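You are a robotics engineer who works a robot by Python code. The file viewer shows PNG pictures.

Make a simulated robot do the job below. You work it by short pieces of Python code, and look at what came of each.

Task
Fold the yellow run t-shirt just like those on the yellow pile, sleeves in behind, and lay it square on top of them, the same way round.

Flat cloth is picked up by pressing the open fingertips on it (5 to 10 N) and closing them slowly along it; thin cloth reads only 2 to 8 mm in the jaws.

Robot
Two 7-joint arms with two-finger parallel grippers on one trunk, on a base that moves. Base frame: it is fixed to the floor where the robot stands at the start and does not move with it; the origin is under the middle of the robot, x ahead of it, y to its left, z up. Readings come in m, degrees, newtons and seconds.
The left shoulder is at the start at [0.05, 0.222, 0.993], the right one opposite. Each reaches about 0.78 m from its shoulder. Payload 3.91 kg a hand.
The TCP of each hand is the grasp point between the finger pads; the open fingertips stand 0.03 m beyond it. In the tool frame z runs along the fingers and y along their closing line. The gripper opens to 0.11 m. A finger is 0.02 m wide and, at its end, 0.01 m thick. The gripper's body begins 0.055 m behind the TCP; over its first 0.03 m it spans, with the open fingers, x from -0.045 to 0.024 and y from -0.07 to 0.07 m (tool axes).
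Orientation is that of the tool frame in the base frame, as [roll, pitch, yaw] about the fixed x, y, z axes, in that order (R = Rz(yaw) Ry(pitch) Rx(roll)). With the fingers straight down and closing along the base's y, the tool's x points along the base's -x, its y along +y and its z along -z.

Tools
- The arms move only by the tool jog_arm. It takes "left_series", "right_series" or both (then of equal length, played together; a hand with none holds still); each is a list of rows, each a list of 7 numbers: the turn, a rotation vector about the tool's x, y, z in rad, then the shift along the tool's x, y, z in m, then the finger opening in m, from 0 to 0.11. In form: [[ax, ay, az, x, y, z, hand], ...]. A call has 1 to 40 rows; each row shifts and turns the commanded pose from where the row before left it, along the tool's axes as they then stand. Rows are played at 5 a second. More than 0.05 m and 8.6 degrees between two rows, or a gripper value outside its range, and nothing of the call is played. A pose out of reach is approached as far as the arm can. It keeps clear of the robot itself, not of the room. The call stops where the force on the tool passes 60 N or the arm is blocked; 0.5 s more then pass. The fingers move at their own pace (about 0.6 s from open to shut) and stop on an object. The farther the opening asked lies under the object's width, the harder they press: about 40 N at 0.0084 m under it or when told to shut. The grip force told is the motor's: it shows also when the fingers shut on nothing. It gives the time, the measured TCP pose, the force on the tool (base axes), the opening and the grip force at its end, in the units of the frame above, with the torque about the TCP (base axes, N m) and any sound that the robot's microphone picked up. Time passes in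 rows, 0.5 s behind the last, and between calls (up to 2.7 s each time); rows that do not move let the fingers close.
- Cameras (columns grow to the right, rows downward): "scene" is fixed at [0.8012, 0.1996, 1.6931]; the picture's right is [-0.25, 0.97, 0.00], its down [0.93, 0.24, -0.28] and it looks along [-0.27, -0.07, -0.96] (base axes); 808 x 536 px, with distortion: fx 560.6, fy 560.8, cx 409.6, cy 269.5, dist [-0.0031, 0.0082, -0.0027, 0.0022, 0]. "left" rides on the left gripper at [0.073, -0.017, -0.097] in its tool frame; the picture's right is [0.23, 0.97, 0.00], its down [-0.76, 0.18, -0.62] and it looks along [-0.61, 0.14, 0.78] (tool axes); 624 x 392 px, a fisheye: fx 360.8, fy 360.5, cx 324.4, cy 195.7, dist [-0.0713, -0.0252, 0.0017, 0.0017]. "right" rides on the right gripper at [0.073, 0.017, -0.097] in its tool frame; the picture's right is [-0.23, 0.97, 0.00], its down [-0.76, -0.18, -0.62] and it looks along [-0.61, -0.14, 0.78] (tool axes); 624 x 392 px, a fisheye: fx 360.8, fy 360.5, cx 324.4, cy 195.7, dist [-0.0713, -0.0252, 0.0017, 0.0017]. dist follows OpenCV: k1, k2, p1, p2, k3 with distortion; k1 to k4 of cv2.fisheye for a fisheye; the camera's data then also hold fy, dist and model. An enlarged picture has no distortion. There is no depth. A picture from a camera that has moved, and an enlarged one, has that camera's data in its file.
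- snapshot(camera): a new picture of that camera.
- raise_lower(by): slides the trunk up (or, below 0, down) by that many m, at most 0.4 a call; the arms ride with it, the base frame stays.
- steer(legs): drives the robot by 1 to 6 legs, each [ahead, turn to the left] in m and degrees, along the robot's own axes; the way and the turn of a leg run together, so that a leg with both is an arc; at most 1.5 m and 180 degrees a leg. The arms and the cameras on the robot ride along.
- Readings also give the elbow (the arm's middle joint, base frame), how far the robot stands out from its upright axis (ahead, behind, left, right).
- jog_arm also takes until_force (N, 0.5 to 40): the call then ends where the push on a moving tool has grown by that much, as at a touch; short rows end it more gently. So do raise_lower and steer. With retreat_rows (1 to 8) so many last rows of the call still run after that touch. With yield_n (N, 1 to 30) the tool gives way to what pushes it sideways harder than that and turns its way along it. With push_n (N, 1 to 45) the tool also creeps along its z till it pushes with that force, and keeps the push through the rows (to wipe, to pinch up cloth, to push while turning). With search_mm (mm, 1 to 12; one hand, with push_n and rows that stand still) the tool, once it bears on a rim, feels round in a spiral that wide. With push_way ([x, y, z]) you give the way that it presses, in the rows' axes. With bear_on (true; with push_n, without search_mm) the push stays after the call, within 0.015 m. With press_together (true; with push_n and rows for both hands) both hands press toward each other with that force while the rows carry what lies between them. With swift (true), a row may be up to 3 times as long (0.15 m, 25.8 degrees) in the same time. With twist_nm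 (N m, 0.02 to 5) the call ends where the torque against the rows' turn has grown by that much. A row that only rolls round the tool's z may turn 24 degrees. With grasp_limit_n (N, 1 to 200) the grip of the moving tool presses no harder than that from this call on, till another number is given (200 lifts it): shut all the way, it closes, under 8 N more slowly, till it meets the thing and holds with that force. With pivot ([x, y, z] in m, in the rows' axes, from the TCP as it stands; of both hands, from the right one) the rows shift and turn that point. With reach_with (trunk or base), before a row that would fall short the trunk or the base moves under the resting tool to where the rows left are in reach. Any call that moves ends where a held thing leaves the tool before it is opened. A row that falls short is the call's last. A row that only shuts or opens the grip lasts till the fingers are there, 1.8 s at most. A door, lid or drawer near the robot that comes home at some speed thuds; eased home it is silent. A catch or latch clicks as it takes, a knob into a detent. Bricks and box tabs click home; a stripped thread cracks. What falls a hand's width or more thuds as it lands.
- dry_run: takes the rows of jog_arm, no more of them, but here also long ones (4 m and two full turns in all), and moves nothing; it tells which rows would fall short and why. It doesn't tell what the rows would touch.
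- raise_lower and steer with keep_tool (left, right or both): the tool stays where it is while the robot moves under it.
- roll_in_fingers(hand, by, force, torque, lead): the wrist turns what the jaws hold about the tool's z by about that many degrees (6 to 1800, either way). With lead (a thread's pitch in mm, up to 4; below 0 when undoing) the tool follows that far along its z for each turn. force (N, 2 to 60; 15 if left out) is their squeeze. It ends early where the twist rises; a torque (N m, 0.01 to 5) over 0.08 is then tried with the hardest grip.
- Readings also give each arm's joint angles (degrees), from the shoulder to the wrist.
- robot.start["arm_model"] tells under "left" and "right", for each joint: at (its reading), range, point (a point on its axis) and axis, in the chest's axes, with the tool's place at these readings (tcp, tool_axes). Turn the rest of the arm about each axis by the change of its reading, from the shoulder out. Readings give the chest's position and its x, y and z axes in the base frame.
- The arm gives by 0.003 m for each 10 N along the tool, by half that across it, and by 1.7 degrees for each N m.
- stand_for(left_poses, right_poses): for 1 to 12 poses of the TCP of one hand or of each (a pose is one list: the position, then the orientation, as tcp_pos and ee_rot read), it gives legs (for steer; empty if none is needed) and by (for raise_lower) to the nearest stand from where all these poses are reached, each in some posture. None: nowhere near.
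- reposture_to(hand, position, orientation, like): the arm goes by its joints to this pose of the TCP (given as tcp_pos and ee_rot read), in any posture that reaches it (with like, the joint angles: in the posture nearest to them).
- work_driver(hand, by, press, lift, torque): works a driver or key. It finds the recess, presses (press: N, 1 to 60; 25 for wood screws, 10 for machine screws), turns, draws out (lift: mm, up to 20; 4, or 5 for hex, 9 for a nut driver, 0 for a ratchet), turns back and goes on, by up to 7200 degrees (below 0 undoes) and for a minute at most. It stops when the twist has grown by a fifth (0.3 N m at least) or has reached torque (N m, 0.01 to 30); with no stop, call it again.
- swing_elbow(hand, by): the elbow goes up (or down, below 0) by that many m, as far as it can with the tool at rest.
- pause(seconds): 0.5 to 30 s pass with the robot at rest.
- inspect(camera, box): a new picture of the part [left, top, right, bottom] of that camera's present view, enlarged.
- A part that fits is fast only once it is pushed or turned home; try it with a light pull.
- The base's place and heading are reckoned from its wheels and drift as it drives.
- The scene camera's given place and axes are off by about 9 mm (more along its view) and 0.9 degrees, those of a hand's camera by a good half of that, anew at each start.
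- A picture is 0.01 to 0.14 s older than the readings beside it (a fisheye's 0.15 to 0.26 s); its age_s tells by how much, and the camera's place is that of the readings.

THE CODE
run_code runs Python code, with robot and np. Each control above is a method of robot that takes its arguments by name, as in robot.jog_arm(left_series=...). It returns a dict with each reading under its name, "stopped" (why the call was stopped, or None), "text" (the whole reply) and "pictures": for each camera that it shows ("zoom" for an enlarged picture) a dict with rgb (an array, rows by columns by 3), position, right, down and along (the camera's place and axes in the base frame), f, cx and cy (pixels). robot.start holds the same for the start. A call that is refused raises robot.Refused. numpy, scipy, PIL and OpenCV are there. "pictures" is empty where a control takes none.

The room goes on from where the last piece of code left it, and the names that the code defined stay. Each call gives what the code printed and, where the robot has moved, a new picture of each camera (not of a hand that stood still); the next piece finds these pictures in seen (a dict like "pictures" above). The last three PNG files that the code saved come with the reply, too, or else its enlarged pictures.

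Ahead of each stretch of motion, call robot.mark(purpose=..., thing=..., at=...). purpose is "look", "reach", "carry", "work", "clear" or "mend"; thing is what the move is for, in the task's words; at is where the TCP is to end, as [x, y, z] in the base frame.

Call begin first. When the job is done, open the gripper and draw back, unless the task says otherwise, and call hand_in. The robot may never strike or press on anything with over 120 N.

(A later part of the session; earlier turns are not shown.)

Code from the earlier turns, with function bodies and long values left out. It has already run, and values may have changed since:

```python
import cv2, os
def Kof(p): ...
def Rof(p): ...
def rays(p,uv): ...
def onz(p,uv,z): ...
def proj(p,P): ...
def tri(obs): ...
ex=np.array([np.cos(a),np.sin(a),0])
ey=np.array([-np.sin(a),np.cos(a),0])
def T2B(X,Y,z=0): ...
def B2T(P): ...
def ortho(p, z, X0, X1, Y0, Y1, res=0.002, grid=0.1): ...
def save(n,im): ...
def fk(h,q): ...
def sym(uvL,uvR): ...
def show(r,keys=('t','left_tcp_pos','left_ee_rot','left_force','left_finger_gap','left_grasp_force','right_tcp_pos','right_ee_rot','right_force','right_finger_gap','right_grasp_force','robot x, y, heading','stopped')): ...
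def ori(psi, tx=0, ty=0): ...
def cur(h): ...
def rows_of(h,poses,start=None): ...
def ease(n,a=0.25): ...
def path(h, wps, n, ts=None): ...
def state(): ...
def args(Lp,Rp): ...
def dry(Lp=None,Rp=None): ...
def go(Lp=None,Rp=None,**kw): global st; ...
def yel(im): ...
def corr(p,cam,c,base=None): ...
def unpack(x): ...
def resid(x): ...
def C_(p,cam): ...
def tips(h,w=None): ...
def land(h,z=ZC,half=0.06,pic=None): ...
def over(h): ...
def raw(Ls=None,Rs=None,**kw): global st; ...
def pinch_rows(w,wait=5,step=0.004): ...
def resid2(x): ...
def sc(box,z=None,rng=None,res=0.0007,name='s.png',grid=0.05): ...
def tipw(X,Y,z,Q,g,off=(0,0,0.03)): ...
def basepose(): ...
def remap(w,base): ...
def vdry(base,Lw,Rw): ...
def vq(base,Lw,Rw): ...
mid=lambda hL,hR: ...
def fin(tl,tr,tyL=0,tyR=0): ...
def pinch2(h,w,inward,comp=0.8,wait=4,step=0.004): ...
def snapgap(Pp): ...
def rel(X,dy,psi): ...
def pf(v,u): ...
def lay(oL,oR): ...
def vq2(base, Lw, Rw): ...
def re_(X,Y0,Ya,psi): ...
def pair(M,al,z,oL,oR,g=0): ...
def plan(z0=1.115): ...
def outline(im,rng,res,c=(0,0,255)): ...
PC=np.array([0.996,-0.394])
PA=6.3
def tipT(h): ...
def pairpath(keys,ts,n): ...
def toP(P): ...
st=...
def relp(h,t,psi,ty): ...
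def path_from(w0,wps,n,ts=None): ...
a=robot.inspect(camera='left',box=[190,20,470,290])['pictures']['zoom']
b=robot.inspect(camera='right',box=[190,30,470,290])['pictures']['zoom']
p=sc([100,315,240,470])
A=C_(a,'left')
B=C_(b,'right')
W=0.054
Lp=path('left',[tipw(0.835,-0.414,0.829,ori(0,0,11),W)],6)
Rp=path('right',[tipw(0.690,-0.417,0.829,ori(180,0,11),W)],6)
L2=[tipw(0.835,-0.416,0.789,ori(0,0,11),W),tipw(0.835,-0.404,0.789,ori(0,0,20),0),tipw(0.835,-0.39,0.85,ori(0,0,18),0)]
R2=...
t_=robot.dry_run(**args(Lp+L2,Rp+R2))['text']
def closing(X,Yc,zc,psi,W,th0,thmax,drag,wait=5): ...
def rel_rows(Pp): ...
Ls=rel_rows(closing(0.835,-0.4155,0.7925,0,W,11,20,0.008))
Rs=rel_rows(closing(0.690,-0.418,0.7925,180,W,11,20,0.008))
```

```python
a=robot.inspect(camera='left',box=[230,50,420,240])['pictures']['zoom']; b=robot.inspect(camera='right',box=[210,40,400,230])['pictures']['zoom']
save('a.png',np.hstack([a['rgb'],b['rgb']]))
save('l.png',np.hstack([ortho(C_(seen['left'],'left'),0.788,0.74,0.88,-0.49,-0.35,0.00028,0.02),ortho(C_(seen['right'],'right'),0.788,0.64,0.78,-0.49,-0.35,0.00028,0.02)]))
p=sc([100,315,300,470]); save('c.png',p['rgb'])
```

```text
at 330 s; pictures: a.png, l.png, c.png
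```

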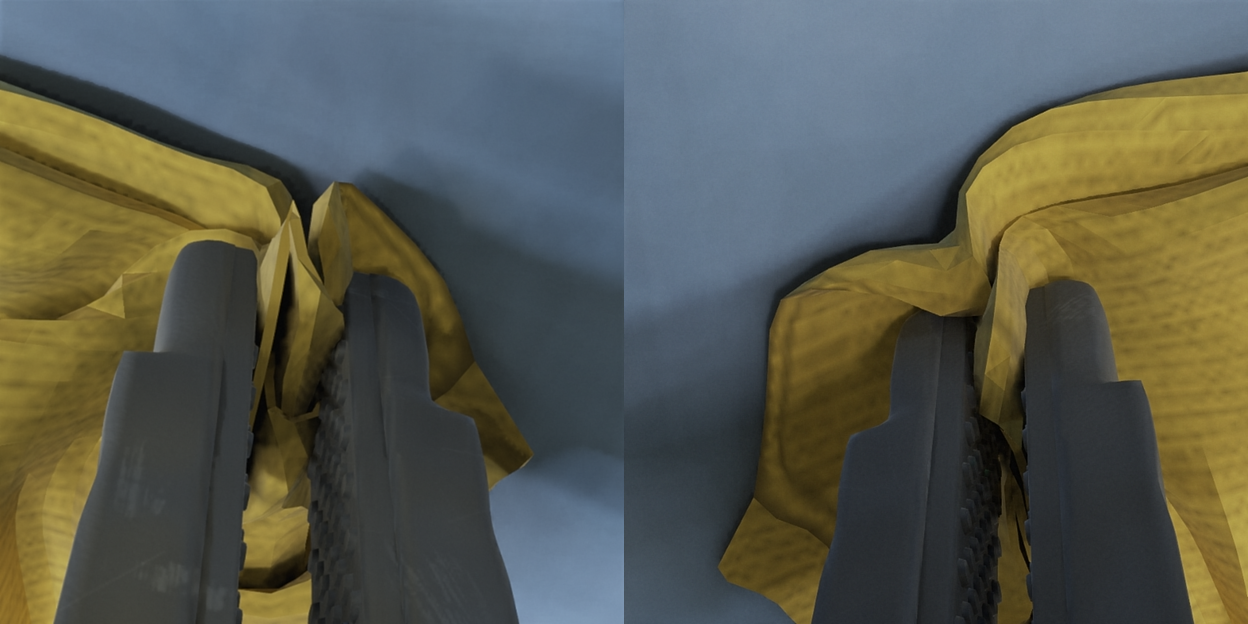

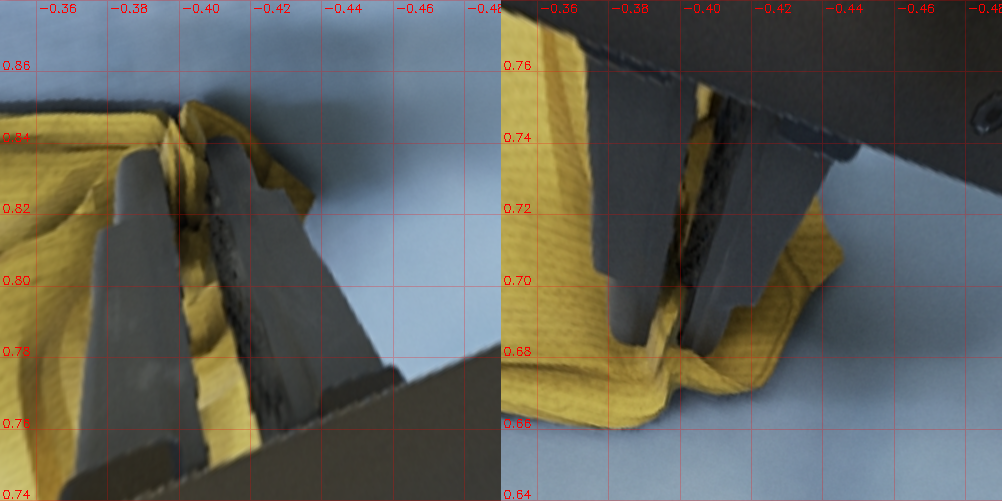

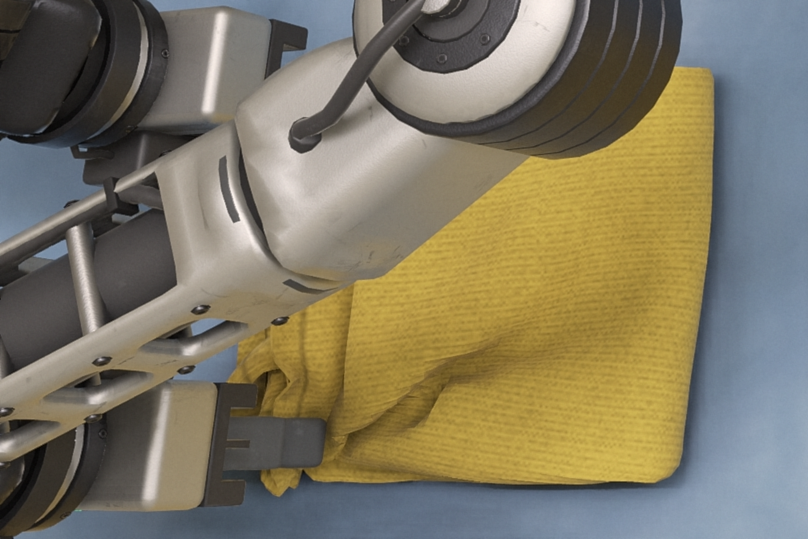

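```python
l,r_=tipT('left'),tipT('right')
Lp=path('left',[tipw(0.835,-0.392,0.852,ori(0,0,18),0)],8); Rp=path('right',[tipw(0.690,-0.394,0.852,ori(180,0,18),0)],8)
robot.mark(purpose='carry',thing='folded yellow run t-shirt',at=T2B(0.835,-0.40,1.08).tolist())
go(Lp,Rp)
a=robot.inspect(camera='left',box=[190,20,470,290])['pictures']['zoom']; b=robot.inspect(camera='right',box=[170,20,450,290])['pictures']['zoom']
save('a.png',np.hstack([a['rgb'],b['rgb']]))
p=sc([90,315,300,470]); save('c.png',p['rgb'])
```

```text
left T [ 0.8352 -0.4003  0.878 ] z [ 0.    0.31 -0.95] psi -0.2 F [ 0.1  1.3 -0.5] gap 0.0092 grip 39.8 q [90.2, 0.5, -98.4, 57.0, 88.0, -99.6, -112.2] elbow [ 0.71 -0.2   1.09]
right T [ 0.6902 -0.4042  0.8773] z [-0.    0.31 -0.95] psi 179.8 F [-0.   1.5 -1.5] gap 0.0059 grip 40.2 q [73.0, 25.5, -77.8, 108.4, 83.7, -82.6, 68.5] elbow [ 0.57 -0.72  1.02]
t 332.3 chest [ 0.3272 -0.3286  1.0937] head -12.0 stopped None
["left joints allow a turn about the tool's z of: [60.0, -280.0]", "right joints allow a turn about the tool's z of: [100.0, -240.0]"]
at 333 s; pictures: scene, right, left, a.png, c.png
```

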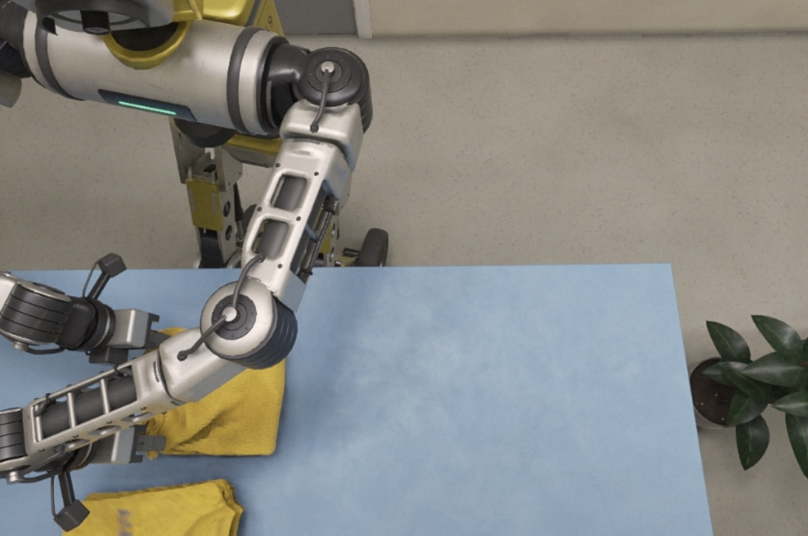

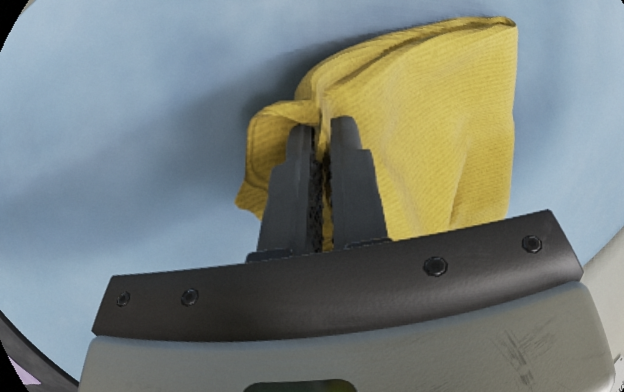

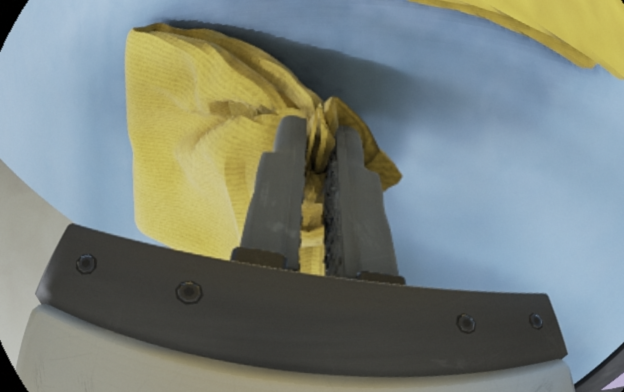

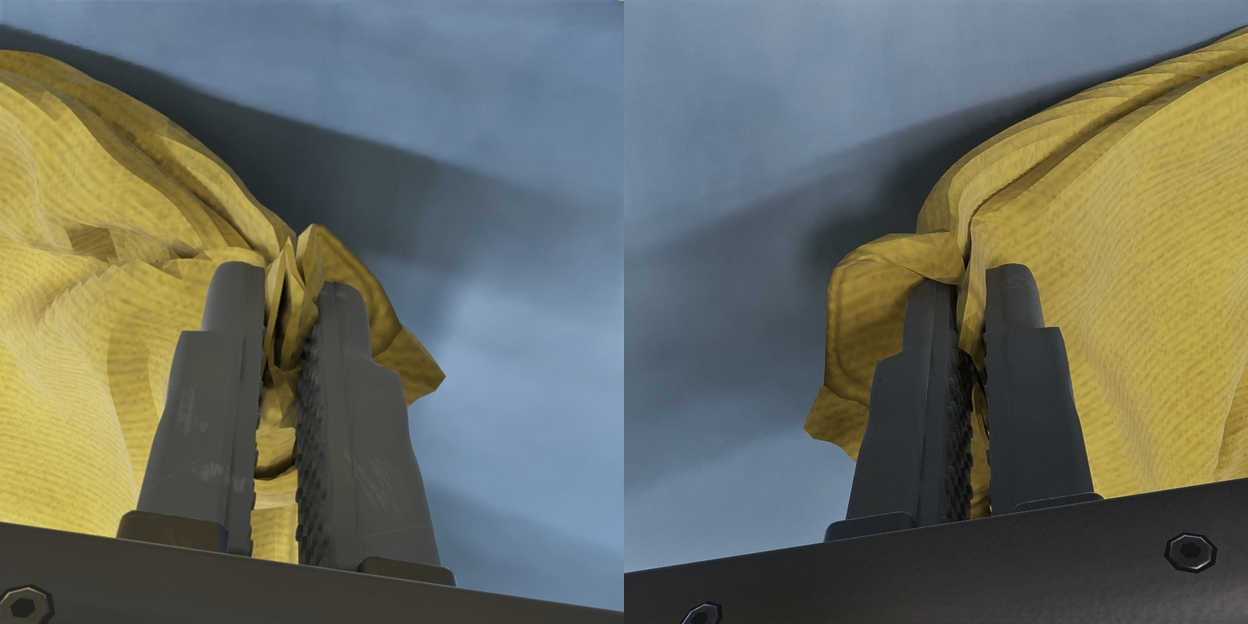

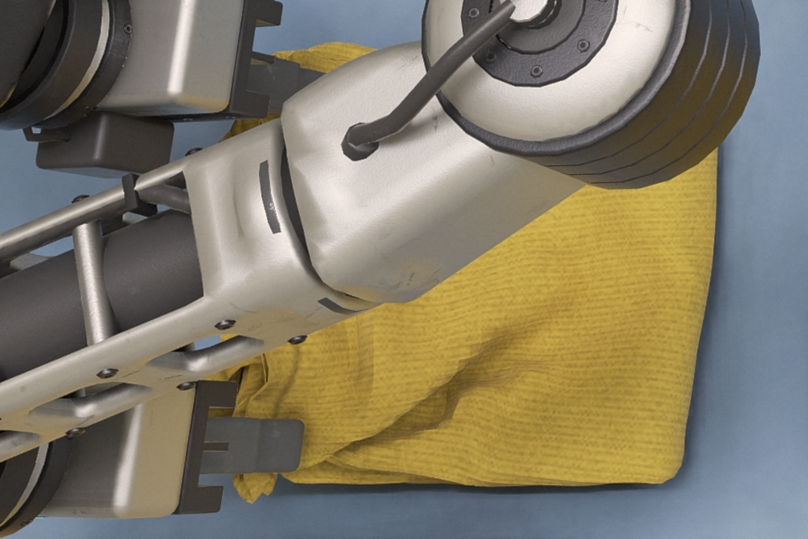

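```python
HW=0.0725
def lay_keys(txL,txR,tyL,tyR):
    us=[-0.135,-0.125,-0.09,-0.04,0.01,0.045,0.06]; zs=[1.05,1.015,0.99,0.945,0.895,0.868,0.858]
    fr=[0,0.05,0.2,0.5,0.8,0.95,1]
    return [(pf(0.004,u),PA,z,(txL[0]+(txL[1]-txL[0])*f,tyL[0]+(tyL[1]-tyL[0])*f),(txR[0]+(txR[1]-txR[0])*f,tyR[0]+(tyR[1]-tyR[0])*f)) for u,z,f in zip(us,zs,fr)]
for base in [(0.39,-0.355,-21),(0.39,-0.355,-12),(0.39,-0.33,-15),(0.39,-0.33,-25)]:
    for txL,txR,tyL,tyR in [((28,28),(22,15),(5,-15),(20,-15)),((28,28),(22,15),(0,-20),(15,0)),((28,28),(25,20),(0,-10),(22,12))]:
        ks_=lay_keys(txL,txR,tyL,tyR); pp=[pair(*k) for k in ks_]
        pre=pair((0.86,-0.42),3,1.06,(15,5),(12,15))
        print(base,tyL,tyR,vq(base,[pre[0]]+[q[0] for q in pp],[pre[1]]+[q[1] for q in pp]))
```

```text
(0.39, -0.355, -21) (5, -15) (20, -15) L:2: the arm is str 0.039|R:7: joint 2 at its 0.039
(0.39, -0.355, -21) (0, -20) (15, 0) L:2: the arm is str 0.026|R:8: joint 2 at its 0.011
(0.39, -0.355, -21) (0, -10) (22, 12) L:2: the arm is str 0.026
(0.39, -0.355, -12) (5, -15) (20, -15) L:2: the arm is str 0.084
(0.39, -0.355, -12) (0, -20) (15, 0) L:2: the arm is str 0.076
(0.39, -0.355, -12) (0, -10) (22, 12) L:2: the arm is str 0.076
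(0.39, -0.33, -15) (5, -15) (20, -15) L:2: the arm is str 0.09
(0.39, -0.33, -15) (0, -20) (15, 0) L:2: the arm is str 0.081
(0.39, -0.33, -15) (0, -10) (22, 12) L:2: the arm is str 0.081
(0.39, -0.33, -25) (5, -15) (20, -15) L:2: the arm is str 0.039|R:7: joint 2 at its 0.047
(0.39, -0.33, -25) (0, -20) (15, 0) L:2: the arm is str 0.026|R:8: joint 2 at its 0.019
(0.39, -0.33, -25) (0, -10) (22, 12) L:2: the arm is str 0.026
at 333 s; pictures: scene
```

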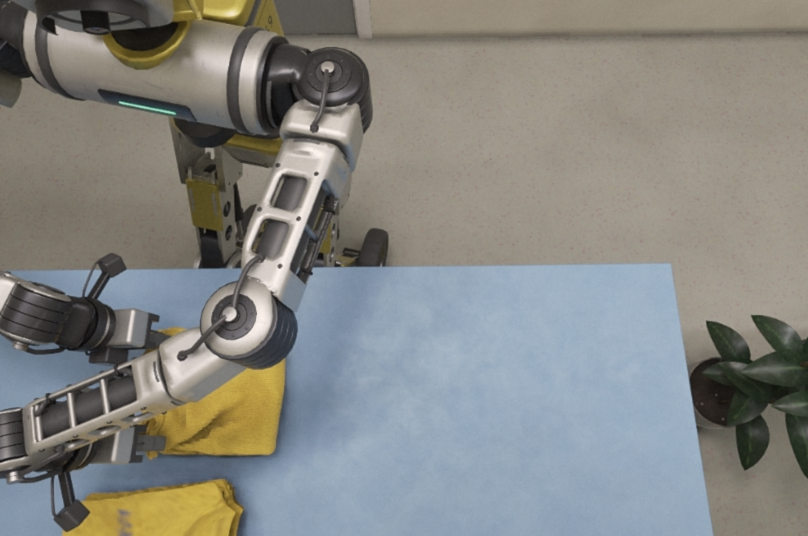

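```python
import itertools
for base in [(0.395,-0.355,-16,0.03),(0.395,-0.355,-21,0.03),(0.395,-0.33,-18,0.03),(0.395,-0.38,-14,0.03),(0.395,-0.40,-8,0.03)]:
    for txL,txR,tyL,tyR in [((36,26),(22,15),(-18,-20),(5,-8)),((36,26),(15,5),(-18,-20),(5,-15)),((36,26),(25,25),(-18,-20),(5,-15))]:
        ks_=lay_keys(txL,txR,tyL,tyR); pp=[pair(*k) for k in ks_]
        pre=pair((0.86,-0.42),3,1.06,(15,0),(12,10))
        print(base,txR,tyR,vq(base,[pre[0]]+[q[0] for q in pp],[pre[1]]+[q[1] for q in pp]))
print(st['text'])
```

```text
(0.395, -0.355, -16, 0.03) (22, 15) (5, -8) ok
(0.395, -0.355, -16, 0.03) (15, 5) (5, -15) R:7: joint 2 at its 0.042
(0.395, -0.355, -16, 0.03) (25, 25) (5, -15) ok
(0.395, -0.355, -21, 0.03) (22, 15) (5, -8) R:7: joint 2 at its 0.02
(0.395, -0.355, -21, 0.03) (15, 5) (5, -15) R:6: joint 2 at its 0.037
(0.395, -0.355, -21, 0.03) (25, 25) (5, -15) R:7: joint 2 at its 0.014
(0.395, -0.33, -18, 0.03) (22, 15) (5, -8) ok
(0.395, -0.33, -18, 0.03) (15, 5) (5, -15) R:7: joint 2 at its 0.035
(0.395, -0.33, -18, 0.03) (25, 25) (5, -15) ok
(0.395, -0.38, -14, 0.03) (22, 15) (5, -8) R:8: joint 2 at its 0.009
(0.395, -0.38, -14, 0.03) (15, 5) (5, -15) R:6: joint 2 at its 0.003
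(0.395, -0.38, -14, 0.03) (25, 25) (5, -15) R:8: joint 2 at its 0.01
(0.395, -0.4, -8, 0.03) (22, 15) (5, -8) ok
(0.395, -0.4, -8, 0.03) (15, 5) (5, -15) R:7: joint 2 at its 0.023
(0.395, -0.4, -8, 0.03) (25, 25) (5, -15) ok
t: 332.3
left_tcp_pos: [0.9112, -0.1661, 0.878]
left_ee_rot: [-162.2, -0.1, 15.1]
left_force: [-0.2, 1.3, -0.5]
left_moment: [-0.2, -0.1, 0.0]
left_finger_gap: 0.0092
left_grasp_force: 39.8
left_joint angles: [90.2, 0.5, -98.4, 57.0, 88.0, -99.6, -112.2]
left_elbow: [0.738, -0.006, 1.092]
right_tcp_pos: [0.7723, -0.2081, 0.8773]
right_ee_rot: [162.1, -0.3, -164.9]
right_force: [-0.4, 1.4, -1.5]
right_moment: [-0.28, -0.03, -0.03]
right_finger_gap: 0.0059
right_grasp_force: 40.2
right_joint angles: [73.0, 25.5, -77.8, 108.4, 83.7, -82.6, 68.5]
right_elbow: [0.737, -0.545, 1.017]
left joints allow a turn about the tool's z of: [60.0, -280.0]
right joints allow a turn about the tool's z of: [100.0, -240.0]
trunk travel left (down, up): [-0.335, 0.147]
robot x, y, heading: [0.4023, -0.2328, 3.3]
stands out: [0.62, 0.29, 0.29, 0.39]
chest position: [0.4022, -0.2308, 1.0937]
chest axes: [[0.9984, 0.0569, 0.0], [-0.0569, 0.9984, 0.0], [0.0, 0.0, 1.0]]
at 333 s; pictures: scene
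```

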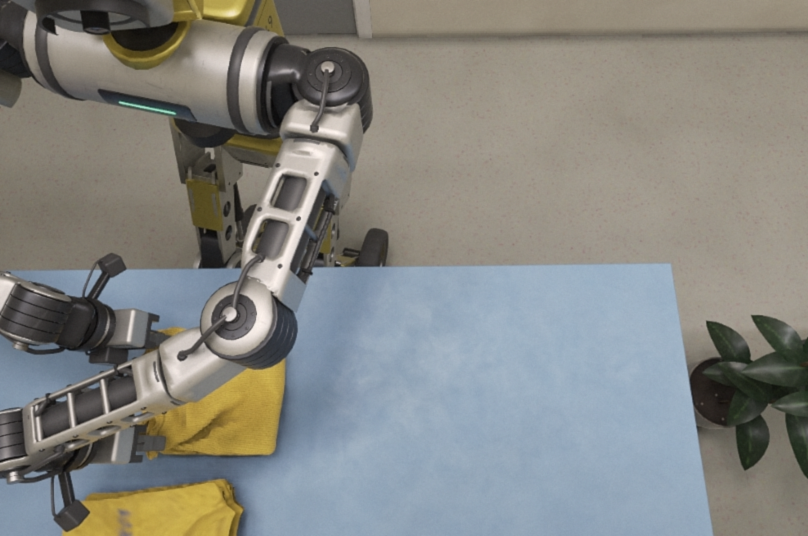

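```python
for base in [(0.390,-0.344,-15,0.0),(0.390,-0.344,-15,0.03),(0.390,-0.343,-12,0.03)]:
    for txL,txR,tyL,tyR in [((36,24),(25,22),(-18,-22),(0,-15)),((34,24),(25,25),(-20,-25),(-5,-22)),((30,22),(25,22),(-22,-25),(-5,-15))]:
        ks_=lay_keys(txL,txR,tyL,tyR); pp=[pair(*k) for k in ks_]
        pre=pair((0.85,-0.42),0,1.07,(15,0),(12,5))
        print(base,txL,txR,tyR,vq(base,[pre[0]]+[q[0] for q in pp],[pre[1]]+[q[1] for q in pp]))
Lp,Rp=pairpath([((0.765,-0.375),0.5,0.95,(5,10),(4,12)),((0.785,-0.385),3,1.07,(14,0),(12,5))],[0.45,1],18)
dry(Lp,Rp)
```

```text
(0.39, -0.344, -15, 0.0) (36, 24) (25, 22) (0, -15) ok
(0.39, -0.344, -15, 0.0) (34, 24) (25, 25) (-5, -22) R:8: joint 2 at its 0.008
(0.39, -0.344, -15, 0.0) (30, 22) (25, 22) (-5, -15) ok
(0.39, -0.344, -15, 0.03) (36, 24) (25, 22) (0, -15) ok
(0.39, -0.344, -15, 0.03) (34, 24) (25, 25) (-5, -22) R:8: joint 2 at its 0.01
(0.39, -0.344, -15, 0.03) (30, 22) (25, 22) (-5, -15) ok
(0.39, -0.343, -12, 0.03) (36, 24) (25, 22) (0, -15) ok
(0.39, -0.343, -12, 0.03) (34, 24) (25, 25) (-5, -22) ok
(0.39, -0.343, -12, 0.03) (30, 22) (25, 22) (-5, -15) L:2: the arm is str 0.005
left_series 18 max step 0.015 1.7
right_series 18 max step 0.0151 1.7
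every row is in reach
at 333 s; pictures: scene
```

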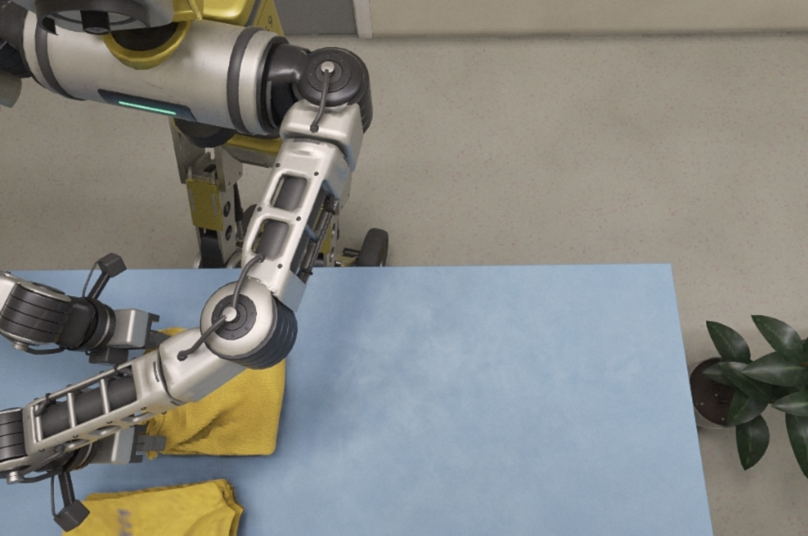

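```python
robot.mark(purpose='carry',thing='folded yellow run t-shirt',at=Lp[-1][0].tolist())
go(Lp,Rp)
a=robot.inspect(camera='left',box=[150,20,500,290])['pictures']['zoom']; b=robot.inspect(camera='right',box=[130,20,480,290])['pictures']['zoom']
save('a.png',np.hstack([a['rgb'],b['rgb']]))
p=sc([20,315,300,536]); save('c.png',p['rgb'])
```

```text
left T [ 0.8506 -0.3811  1.0994] z [ 0.24 -0.   -0.97] psi 3.2 F [-0.1  1.9  0.2] gap 0.0088 grip 40.2 q [110.6, 14.3, -84.6, 70.9, 92.7, -101.4, -108.2] elbow [ 0.7  -0.13  1.2 ]
right T [ 0.7071 -0.3901  1.0985] z [ 0.21  0.08 -0.98] psi -177.6 F [-0.  -0.1 -2.1] gap 0.0057 grip 40.1 q [108.2, 14.2, -73.7, 97.5, 100.5, -99.9, 71.7] elbow [ 0.59 -0.67  1.19]
t 336.6 chest [ 0.3272 -0.3286  1.0942] head -12.0 stopped None
["left joints allow a turn about the tool's z of: [60.0, -280.0]", "right joints allow a turn about the tool's z of: [100.0, -240.0]"]
at 337 s; pictures: scene, right, left, a.png, c.png
```

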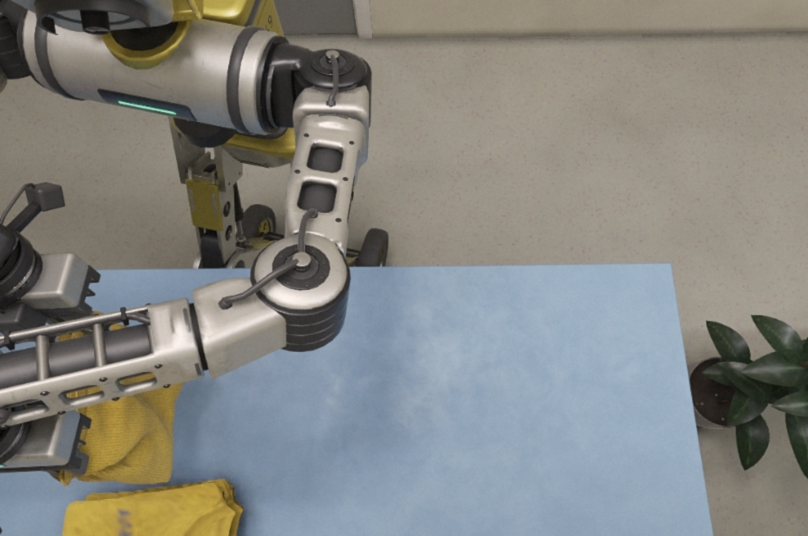

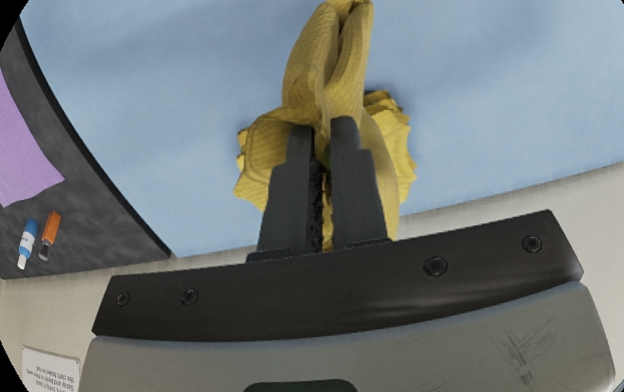

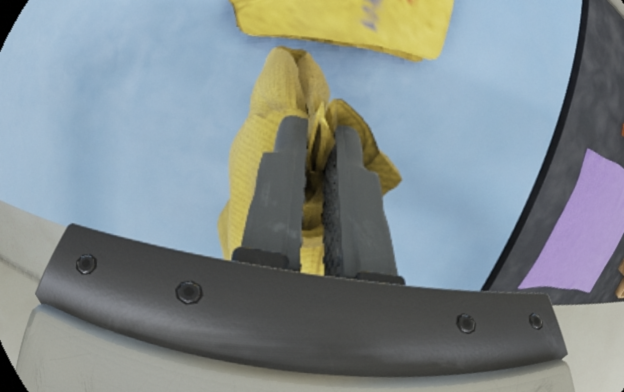

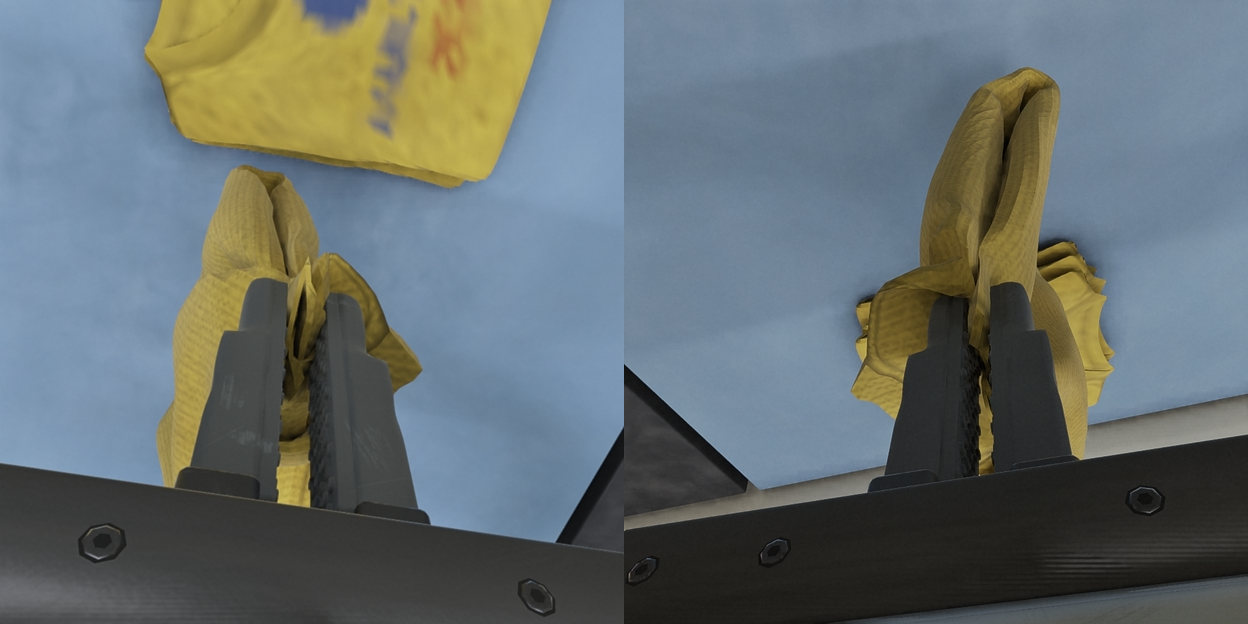

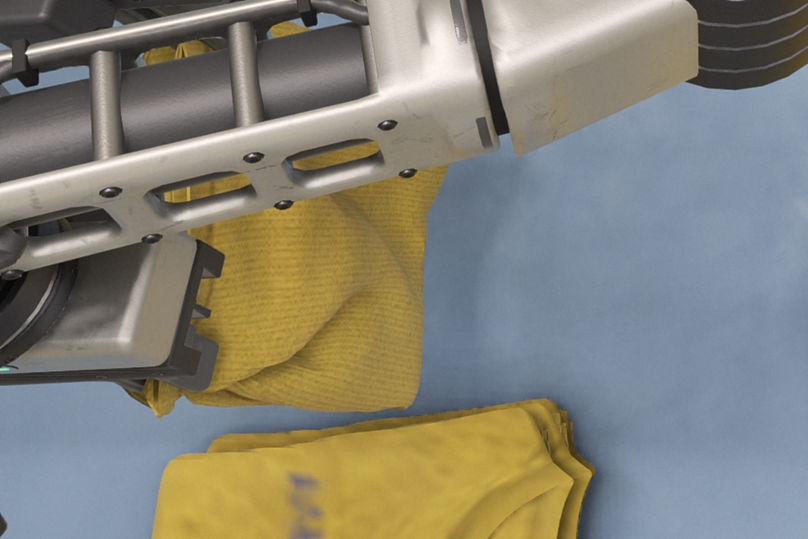

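```python
X,e=tri([(p,(410,407)),(C_(a,'left'),(255,168))]); print('far bottom',B2T(X),e, tipT('left'),tipT('right'))
B=C_(b,'right')
for z in (0.88,0.89,0.9): print(B2T(onz(B,(1030-624,70),z)[0]))
if B2T(X)[2]>0.862:
    robot.mark(purpose='carry',thing='folded yellow run t-shirt to the yellow pile',at=(cur('left')[0]+np.array([0.063,0,0])).tolist())
    st=robot.steer(legs=[[0.063,-1.5]]); state()
```

```text
far bottom [ 0.8842 -0.3583  0.8676] [3.7, 3.6] [ 0.8578 -0.3811  1.0703] [ 0.7133 -0.3877  1.0692]
[ 0.7152 -0.3348  0.88  ]
[ 0.7119 -0.3364  0.89  ]
[ 0.7086 -0.3379  0.9   ]
left T [ 0.9112 -0.4093  1.0986] z [ 0.24 -0.01 -0.97] psi 1.7 F [-0.4  1.8 -0.1] gap 0.0088 grip 40.1 q [110.6, 14.3, -84.7, 71.0, 92.7, -101.3, -108.1] elbow [ 0.77 -0.15  1.2 ]
right T [ 0.7672 -0.4141  1.0979] z [ 0.21  0.07 -0.98] psi -179.1 F [ 0.2  0.4 -2.2] gap 0.0057 grip 39.9 q [108.1, 14.2, -73.7, 97.6, 100.5, -99.9, 71.8] elbow [ 0.64 -0.69  1.19]
t 338.1 chest [ 0.3892 -0.3425  1.0942] head -13.3 stopped None
at 338 s; pictures: scene, right, left
```

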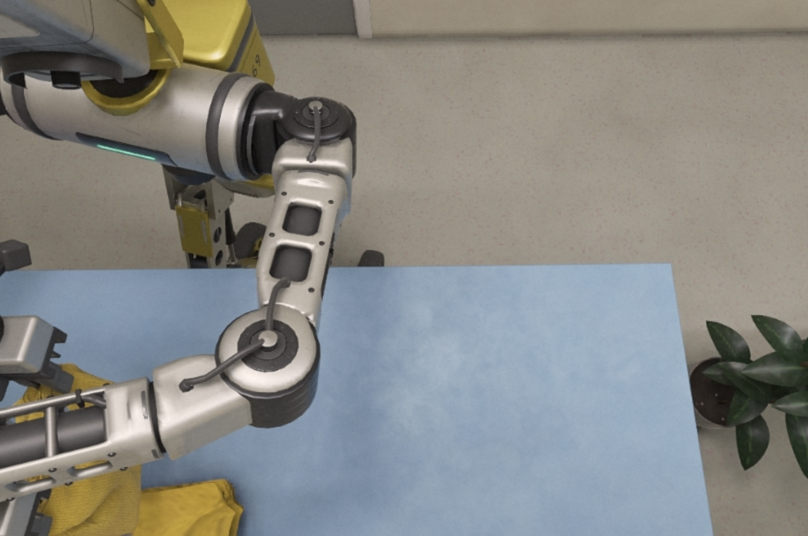

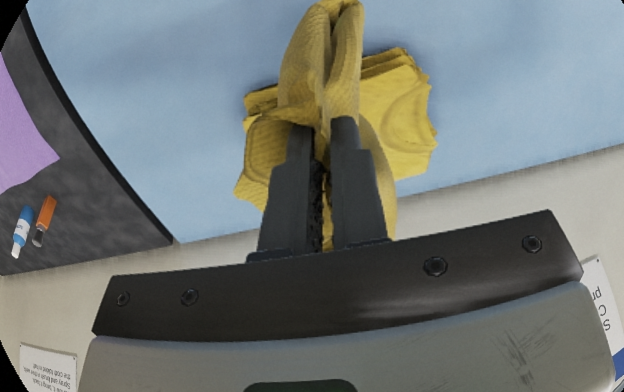

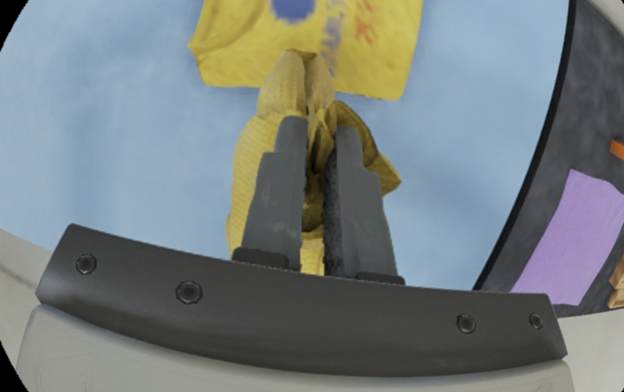

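```python
print(np.linalg.norm(tipT('left')-tipT('right'))/2)
for txL,txR in [(30,14),(32,14),(34,14)]:
    Lp,Rp=pairpath([((0.93,-0.47),4,1.073,(22,-12),(13,-5)),(pf(-0.004,-0.128),PA,1.068,(txL,-22),(txR,-14))],[0.52,1],18)
    ks_=[(pf(-0.004,-0.12),PA,1.03,(txL-1,-22),(15,-14)),(pf(-0.002,-0.085),PA,1.0,(27,-22),(16,-14)),(pf(0,-0.04),PA,0.955,(24,-23),(19,-15)),(pf(0.002,0.01),PA,0.90,(22,-24),(22,-17)),(pf(0.004,0.058),PA,0.86,(20,-25),(24,-20))]
    pp=[pair(*k) for k in ks_]
    t_=robot.dry_run(**args(Lp+[q[0] for q in pp],Rp+[q[1] for q in pp]))['text']; print(txL,t_)
    if 'every row' in t_: break
if 'every row' in t_:
    robot.mark(purpose='carry',thing='folded yellow run t-shirt to the yellow pile',at=Lp[-1][0].tolist())
    go(Lp,Rp)
```

```text
0.07245573568124743
30 every row is in reach
left T [ 1.0631 -0.5031  1.0919] z [ 0.49 -0.36 -0.8 ] psi 12.6 F [ 0.6  0.7 -0.9] gap 0.0083 grip 40.0 q [103.4, -7.8, -78.6, 20.2, 81.8, -68.5, -131.4] elbow [ 0.75 -0.26  1.17]
right T [ 0.9267 -0.5227  1.097 ] z [ 0.24 -0.24 -0.94] psi -172.0 F [-0.9  0.4 -2.3] gap 0.0056 grip 40.0 q [110.7, 4.9, -88.4, 56.3, 85.4, -101.4, 29.2] elbow [ 0.66 -0.64  1.2 ]
t 344.6 chest [ 0.3892 -0.3425  1.0952] head -13.3 stopped None
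["left joints allow a turn about the tool's z of: [40.0, -300.0]", "right joints allow a turn about the tool's z of: [70.0, -180.0]"]
at 345 s; pictures: scene, right, left
```

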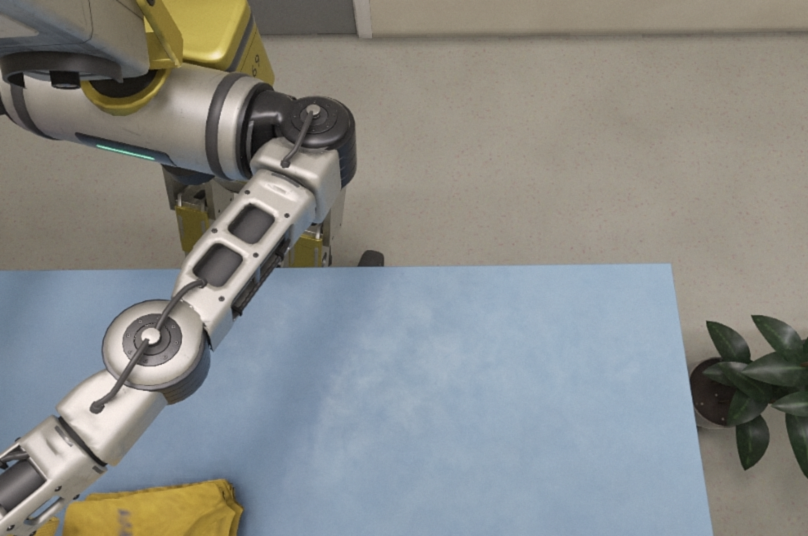

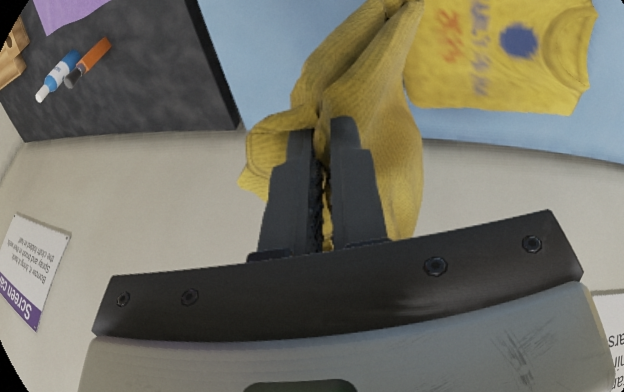

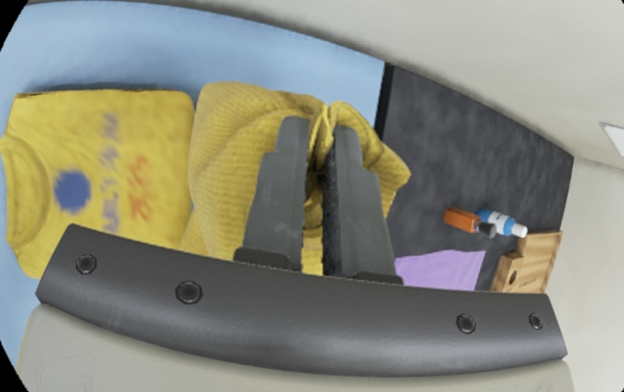

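```python
a=C_(robot.inspect(camera='left',box=[130,40,400,300])['pictures']['zoom'],'left'); b=C_(robot.inspect(camera='right',box=[300,0,500,150])['pictures']['zoom'],'right')
p=sc([0,440,150,536])
def mk(pic,pts,c=(255,0,0)):
    im=pic['rgb'].copy()
    for P in pts:
        u,v=proj(pic,P)[0]
        if np.isfinite(u) and abs(u)<3000 and abs(v)<3000: cv2.circle(im,(int(u),int(v)),3,c,-1)
    return im
pts=[T2B(*pf(v,-0.128),z) for v in (-0.095,0.095) for z in (0.87,0.89)]
save('a.png',mk(a,pts)); save('b.png',mk(b,pts)); save('c.png',mk(p,pts))
print(toP(a['position']),toP(b['position']),[toP(T2B(*tipT(h))) for h in ('left','right')])
```

```text
[ 0.0741 -0.0584  1.1966] [-0.1751 -0.0769  1.1722] [array([ 0.0681, -0.1281,  1.068 ]), array([-0.0765, -0.1282,  1.0688])]
at 345 s; pictures: a.png, b.png, c.png
```

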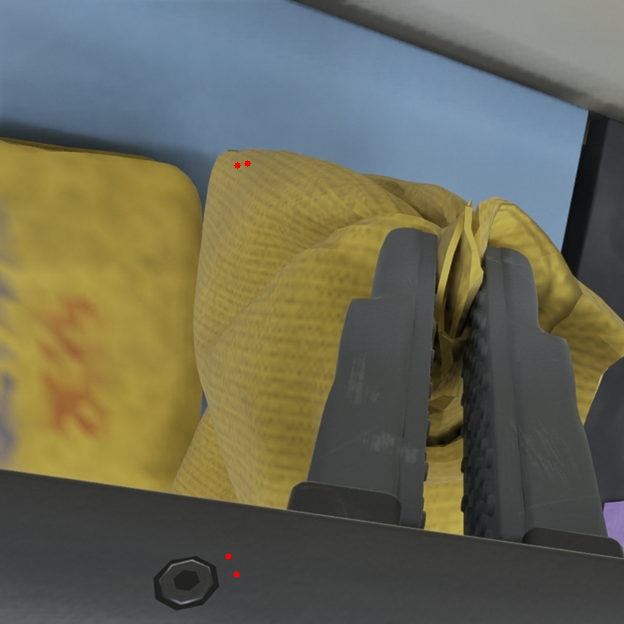

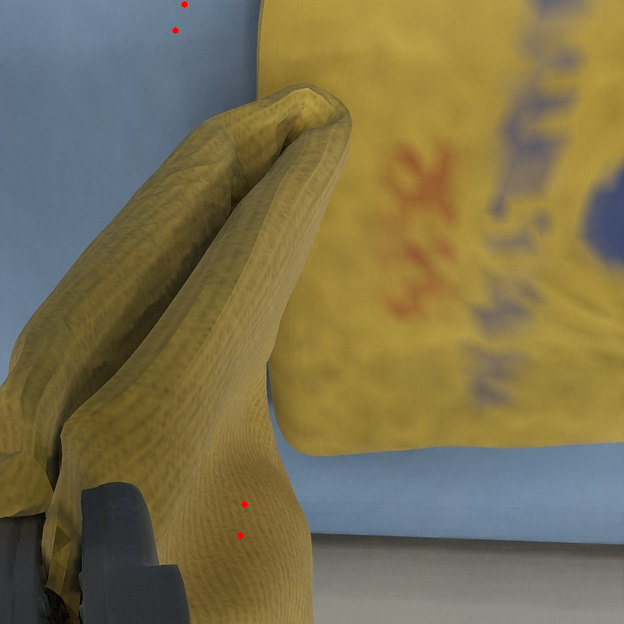

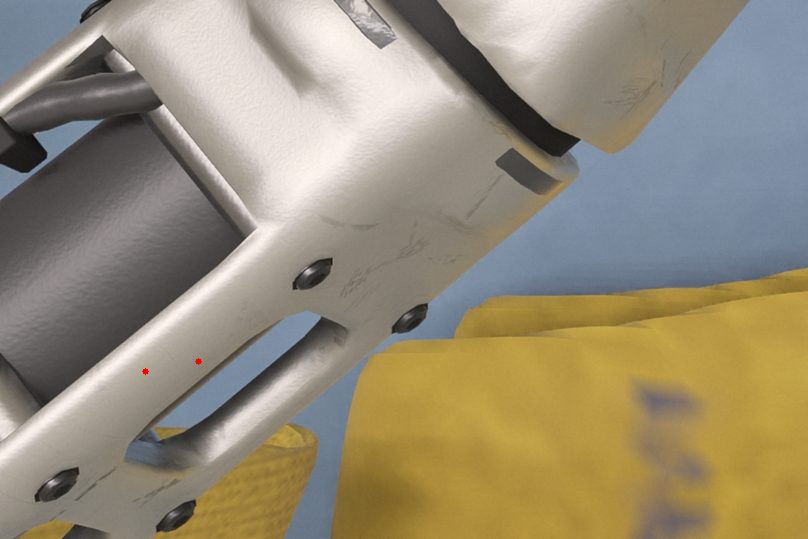

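```python
X,e=tri([(p,(300,428)),(b,(318,92))]); print('near bottom',toP(X),e)
for z in (0.87,0.88,0.89): print('far',toP(onz(a,(230,155),z)[0]),'mid',toP(onz(a,(195,340),z)[0]),toP(onz(a,(178,490),z)[0]))
print('pile far corner',toP(onz(a,(180,165),0.838)[0]),toP(onz(a,(0,138),0.838)[0]),toP(onz(a,(203,250),0.838)[0]))
print('pile R view',toP(onz(b,(300,453),0.838)[0]),toP(onz(b,(600,443),0.838)[0]),toP(onz(b,(258,30),0.838)[0]),toP(onz(b,(270,380),0.838)[0]))
print('pile scene',toP(onz(p,(390,342),0.838)[0]),toP(onz(p,(335,500),0.838)[0]),toP(onz(p,(800,298),0.838)[0]))
```

```text
near bottom [-0.0761 -0.0897  0.8918] [11.2, 10.1]
far [ 0.0992 -0.1249  0.87  ] mid [ 0.0158 -0.1111  0.87  ] [-0.0566 -0.1043  0.87  ]
far [ 0.0984 -0.1228  0.88  ] mid [ 0.0176 -0.1095  0.88  ] [-0.0526 -0.1029  0.88  ]
far [ 0.0976 -0.1208  0.89  ] mid [ 0.0194 -0.1079  0.89  ] [-0.0486 -0.1015  0.89  ]
pile far corner [ 0.0939 -0.1087  0.838 ] [ 0.0956 -0.0385  0.838 ] [ 0.0551 -0.1195  0.838 ]
pile R view [ 0.0938 -0.1051  0.838 ] [0.0987 0.0179 0.838 ] [-0.0755 -0.1113  0.838 ] [ 0.0533 -0.1161  0.838 ]
pile scene [-0.093  -0.0983  0.838 ] [-0.056  -0.1101  0.838 ] [-0.0922  0.0088  0.838 ]
at 345 s; pictures: none, as the robot has not moved
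```

```python
keys=[(pf(-0.012,-0.146),PA+7,1.04,(30,-24),(14,-18)),(pf(-0.013,-0.138),PA+7,1.008,(29,-24),(14,-19)),(pf(-0.011,-0.098),PA+5,0.985,(26,-24),(15,-19)),(pf(-0.006,-0.04),PA+2,0.94,(23,-24),(18,-18)),(pf(-0.001,0.005),PA,0.898,(21,-25),(21,-18))]
Lp,Rp=pairpath(keys,[0.17,0.32,0.5,0.78,1],26)
e=pair(pf(0.004,0.058),PA,0.86,(20,-25),(24,-20))
t_=robot.dry_run(**args(Lp+[e[0]],Rp+[e[1]]))['text']; print(t_)
if 'every row' in t_:
    robot.mark(purpose='carry',thing='folded yellow run t-shirt onto the yellow pile',at=e[0][0].tolist())
    go(Lp,Rp)
    p=sc([20,420,280,536]); save('c.png',p['rgb'])
```

```text
every row is in reach
left T [ 1.0558 -0.3689  0.9236] z [ 0.35 -0.41 -0.84] psi 10.9 F [-0.8  1.2 -0.4] gap 0.0081 grip 40.0 q [85.3, 26.7, -83.1, 61.8, 85.0, -59.9, -125.3] elbow [ 0.78 -0.09  1.08]
right T [ 0.9118 -0.3882  0.9248] z [ 0.35 -0.3  -0.89] psi -170.5 F [-0.6  0.4 -0.8] gap 0.0056 grip 40.3 q [96.5, -10.4, -99.7, 63.6, 73.6, -88.7, 55.1] elbow [ 0.68 -0.57  1.12]
t 350.9 chest [ 0.3892 -0.3425  1.0946] head -13.3 stopped None
["left joints allow a turn about the tool's z of: [40.0, -300.0]", "right joints allow a turn about the tool's z of: [120.0, -220.0]"]
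at 351 s; pictures: scene, right, left, c.png
```

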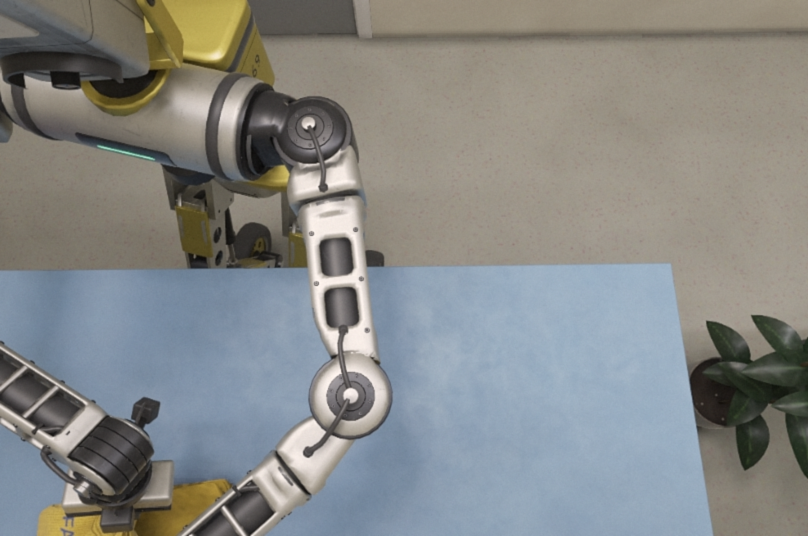

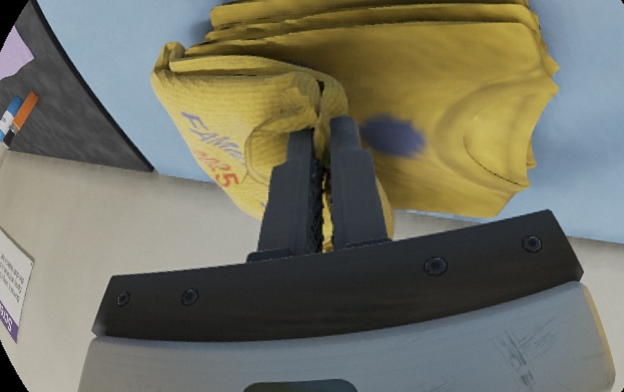

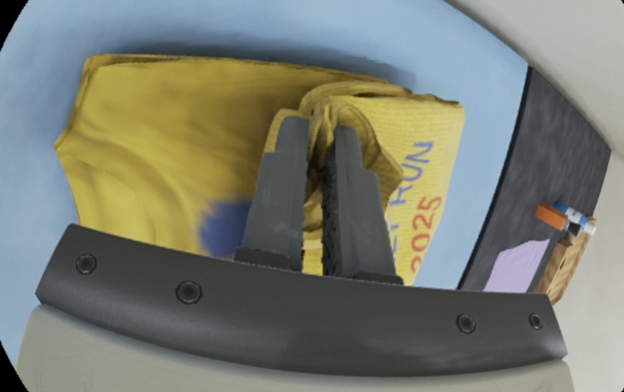

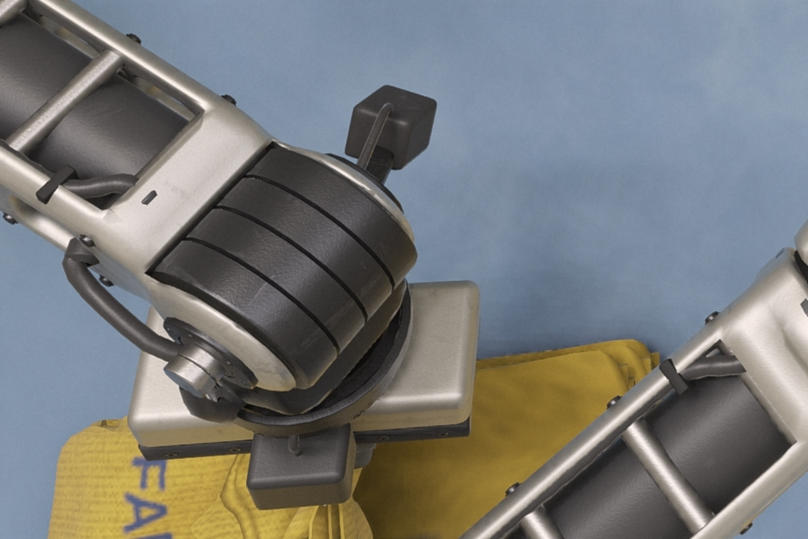

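```python
def orthoP(p,z,v0=-0.14,v1=0.14,u0=-0.19,u1=0.17,res=0.0006,ol=True):
    vs=np.arange(v1,v0,-res); us=np.arange(u1,u0,-res); VV,UU=np.meshgrid(vs,us,indexing='ij'); a_=np.radians(PA)
    XX=PC[0]+VV*np.cos(a_)-UU*np.sin(a_); YY=PC[1]+VV*np.sin(a_)+UU*np.cos(a_)
    P=XX[...,None]*ex+YY[...,None]*ey+np.array([0,0,z])
    uv=proj(p,P.reshape(-1,3)).reshape(*XX.shape,2).astype(np.float32)
    c=(P-p['position'])@np.array(p['along'])/np.linalg.norm(P-p['position'],axis=-1); uv[c<0.2]=-10
    im=cv2.remap(p['rgb'],uv[...,0],uv[...,1],cv2.INTER_CUBIC).copy()
    if ol:
        q=np.array([(-0.095,0.098),(-0.05,0.12),(0.05,0.12),(0.095,0.098),(0.095,-0.113),(-0.095,-0.113)])
        cv2.polylines(im,[np.int32(np.c_[(u1-q[:,1])/res,(v1-q[:,0])/res])],True,(0,0,255),1)
        for u in np.arange(-0.15,0.16,0.05): cv2.putText(im,f'|{u:.2f}',(int((u1-u)/res),12),0,0.4,(255,0,0),1)
    return im
A=C_(seen['left'],'left'); B=C_(seen['right'],'right')
save('l.png',np.vstack([np.hstack([orthoP(A,0.855),orthoP(B,0.855)]),np.hstack([orthoP(p,0.855),orthoP(p,0.84)])]))
X,e=tri([(p,(75,432)),(B,(152,72))]); print('near fold corner',toP(X),e)
for z in (0.845,0.855,0.865): print('far',toP(onz(A,(464,106),z)[0]),'near',toP(onz(B,(152,72),z)[0]),toP(onz(B,(170,44),z)[0]))
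```

```text
near fold corner [-0.0877 -0.13    0.8487] [2.8, 1.6]
far [ 0.0887 -0.164   0.845 ] near [-0.0846 -0.1338  0.845 ] [-0.1036 -0.1007  0.845 ]
far [ 0.0893 -0.1505  0.855 ] near [-0.0915 -0.1198  0.855 ] [-0.1092 -0.089   0.855 ]
far [ 0.0899 -0.1369  0.865 ] near [-0.0985 -0.1058  0.865 ] [-0.1148 -0.0774  0.865 ]
at 351 s; pictures: l.png
```

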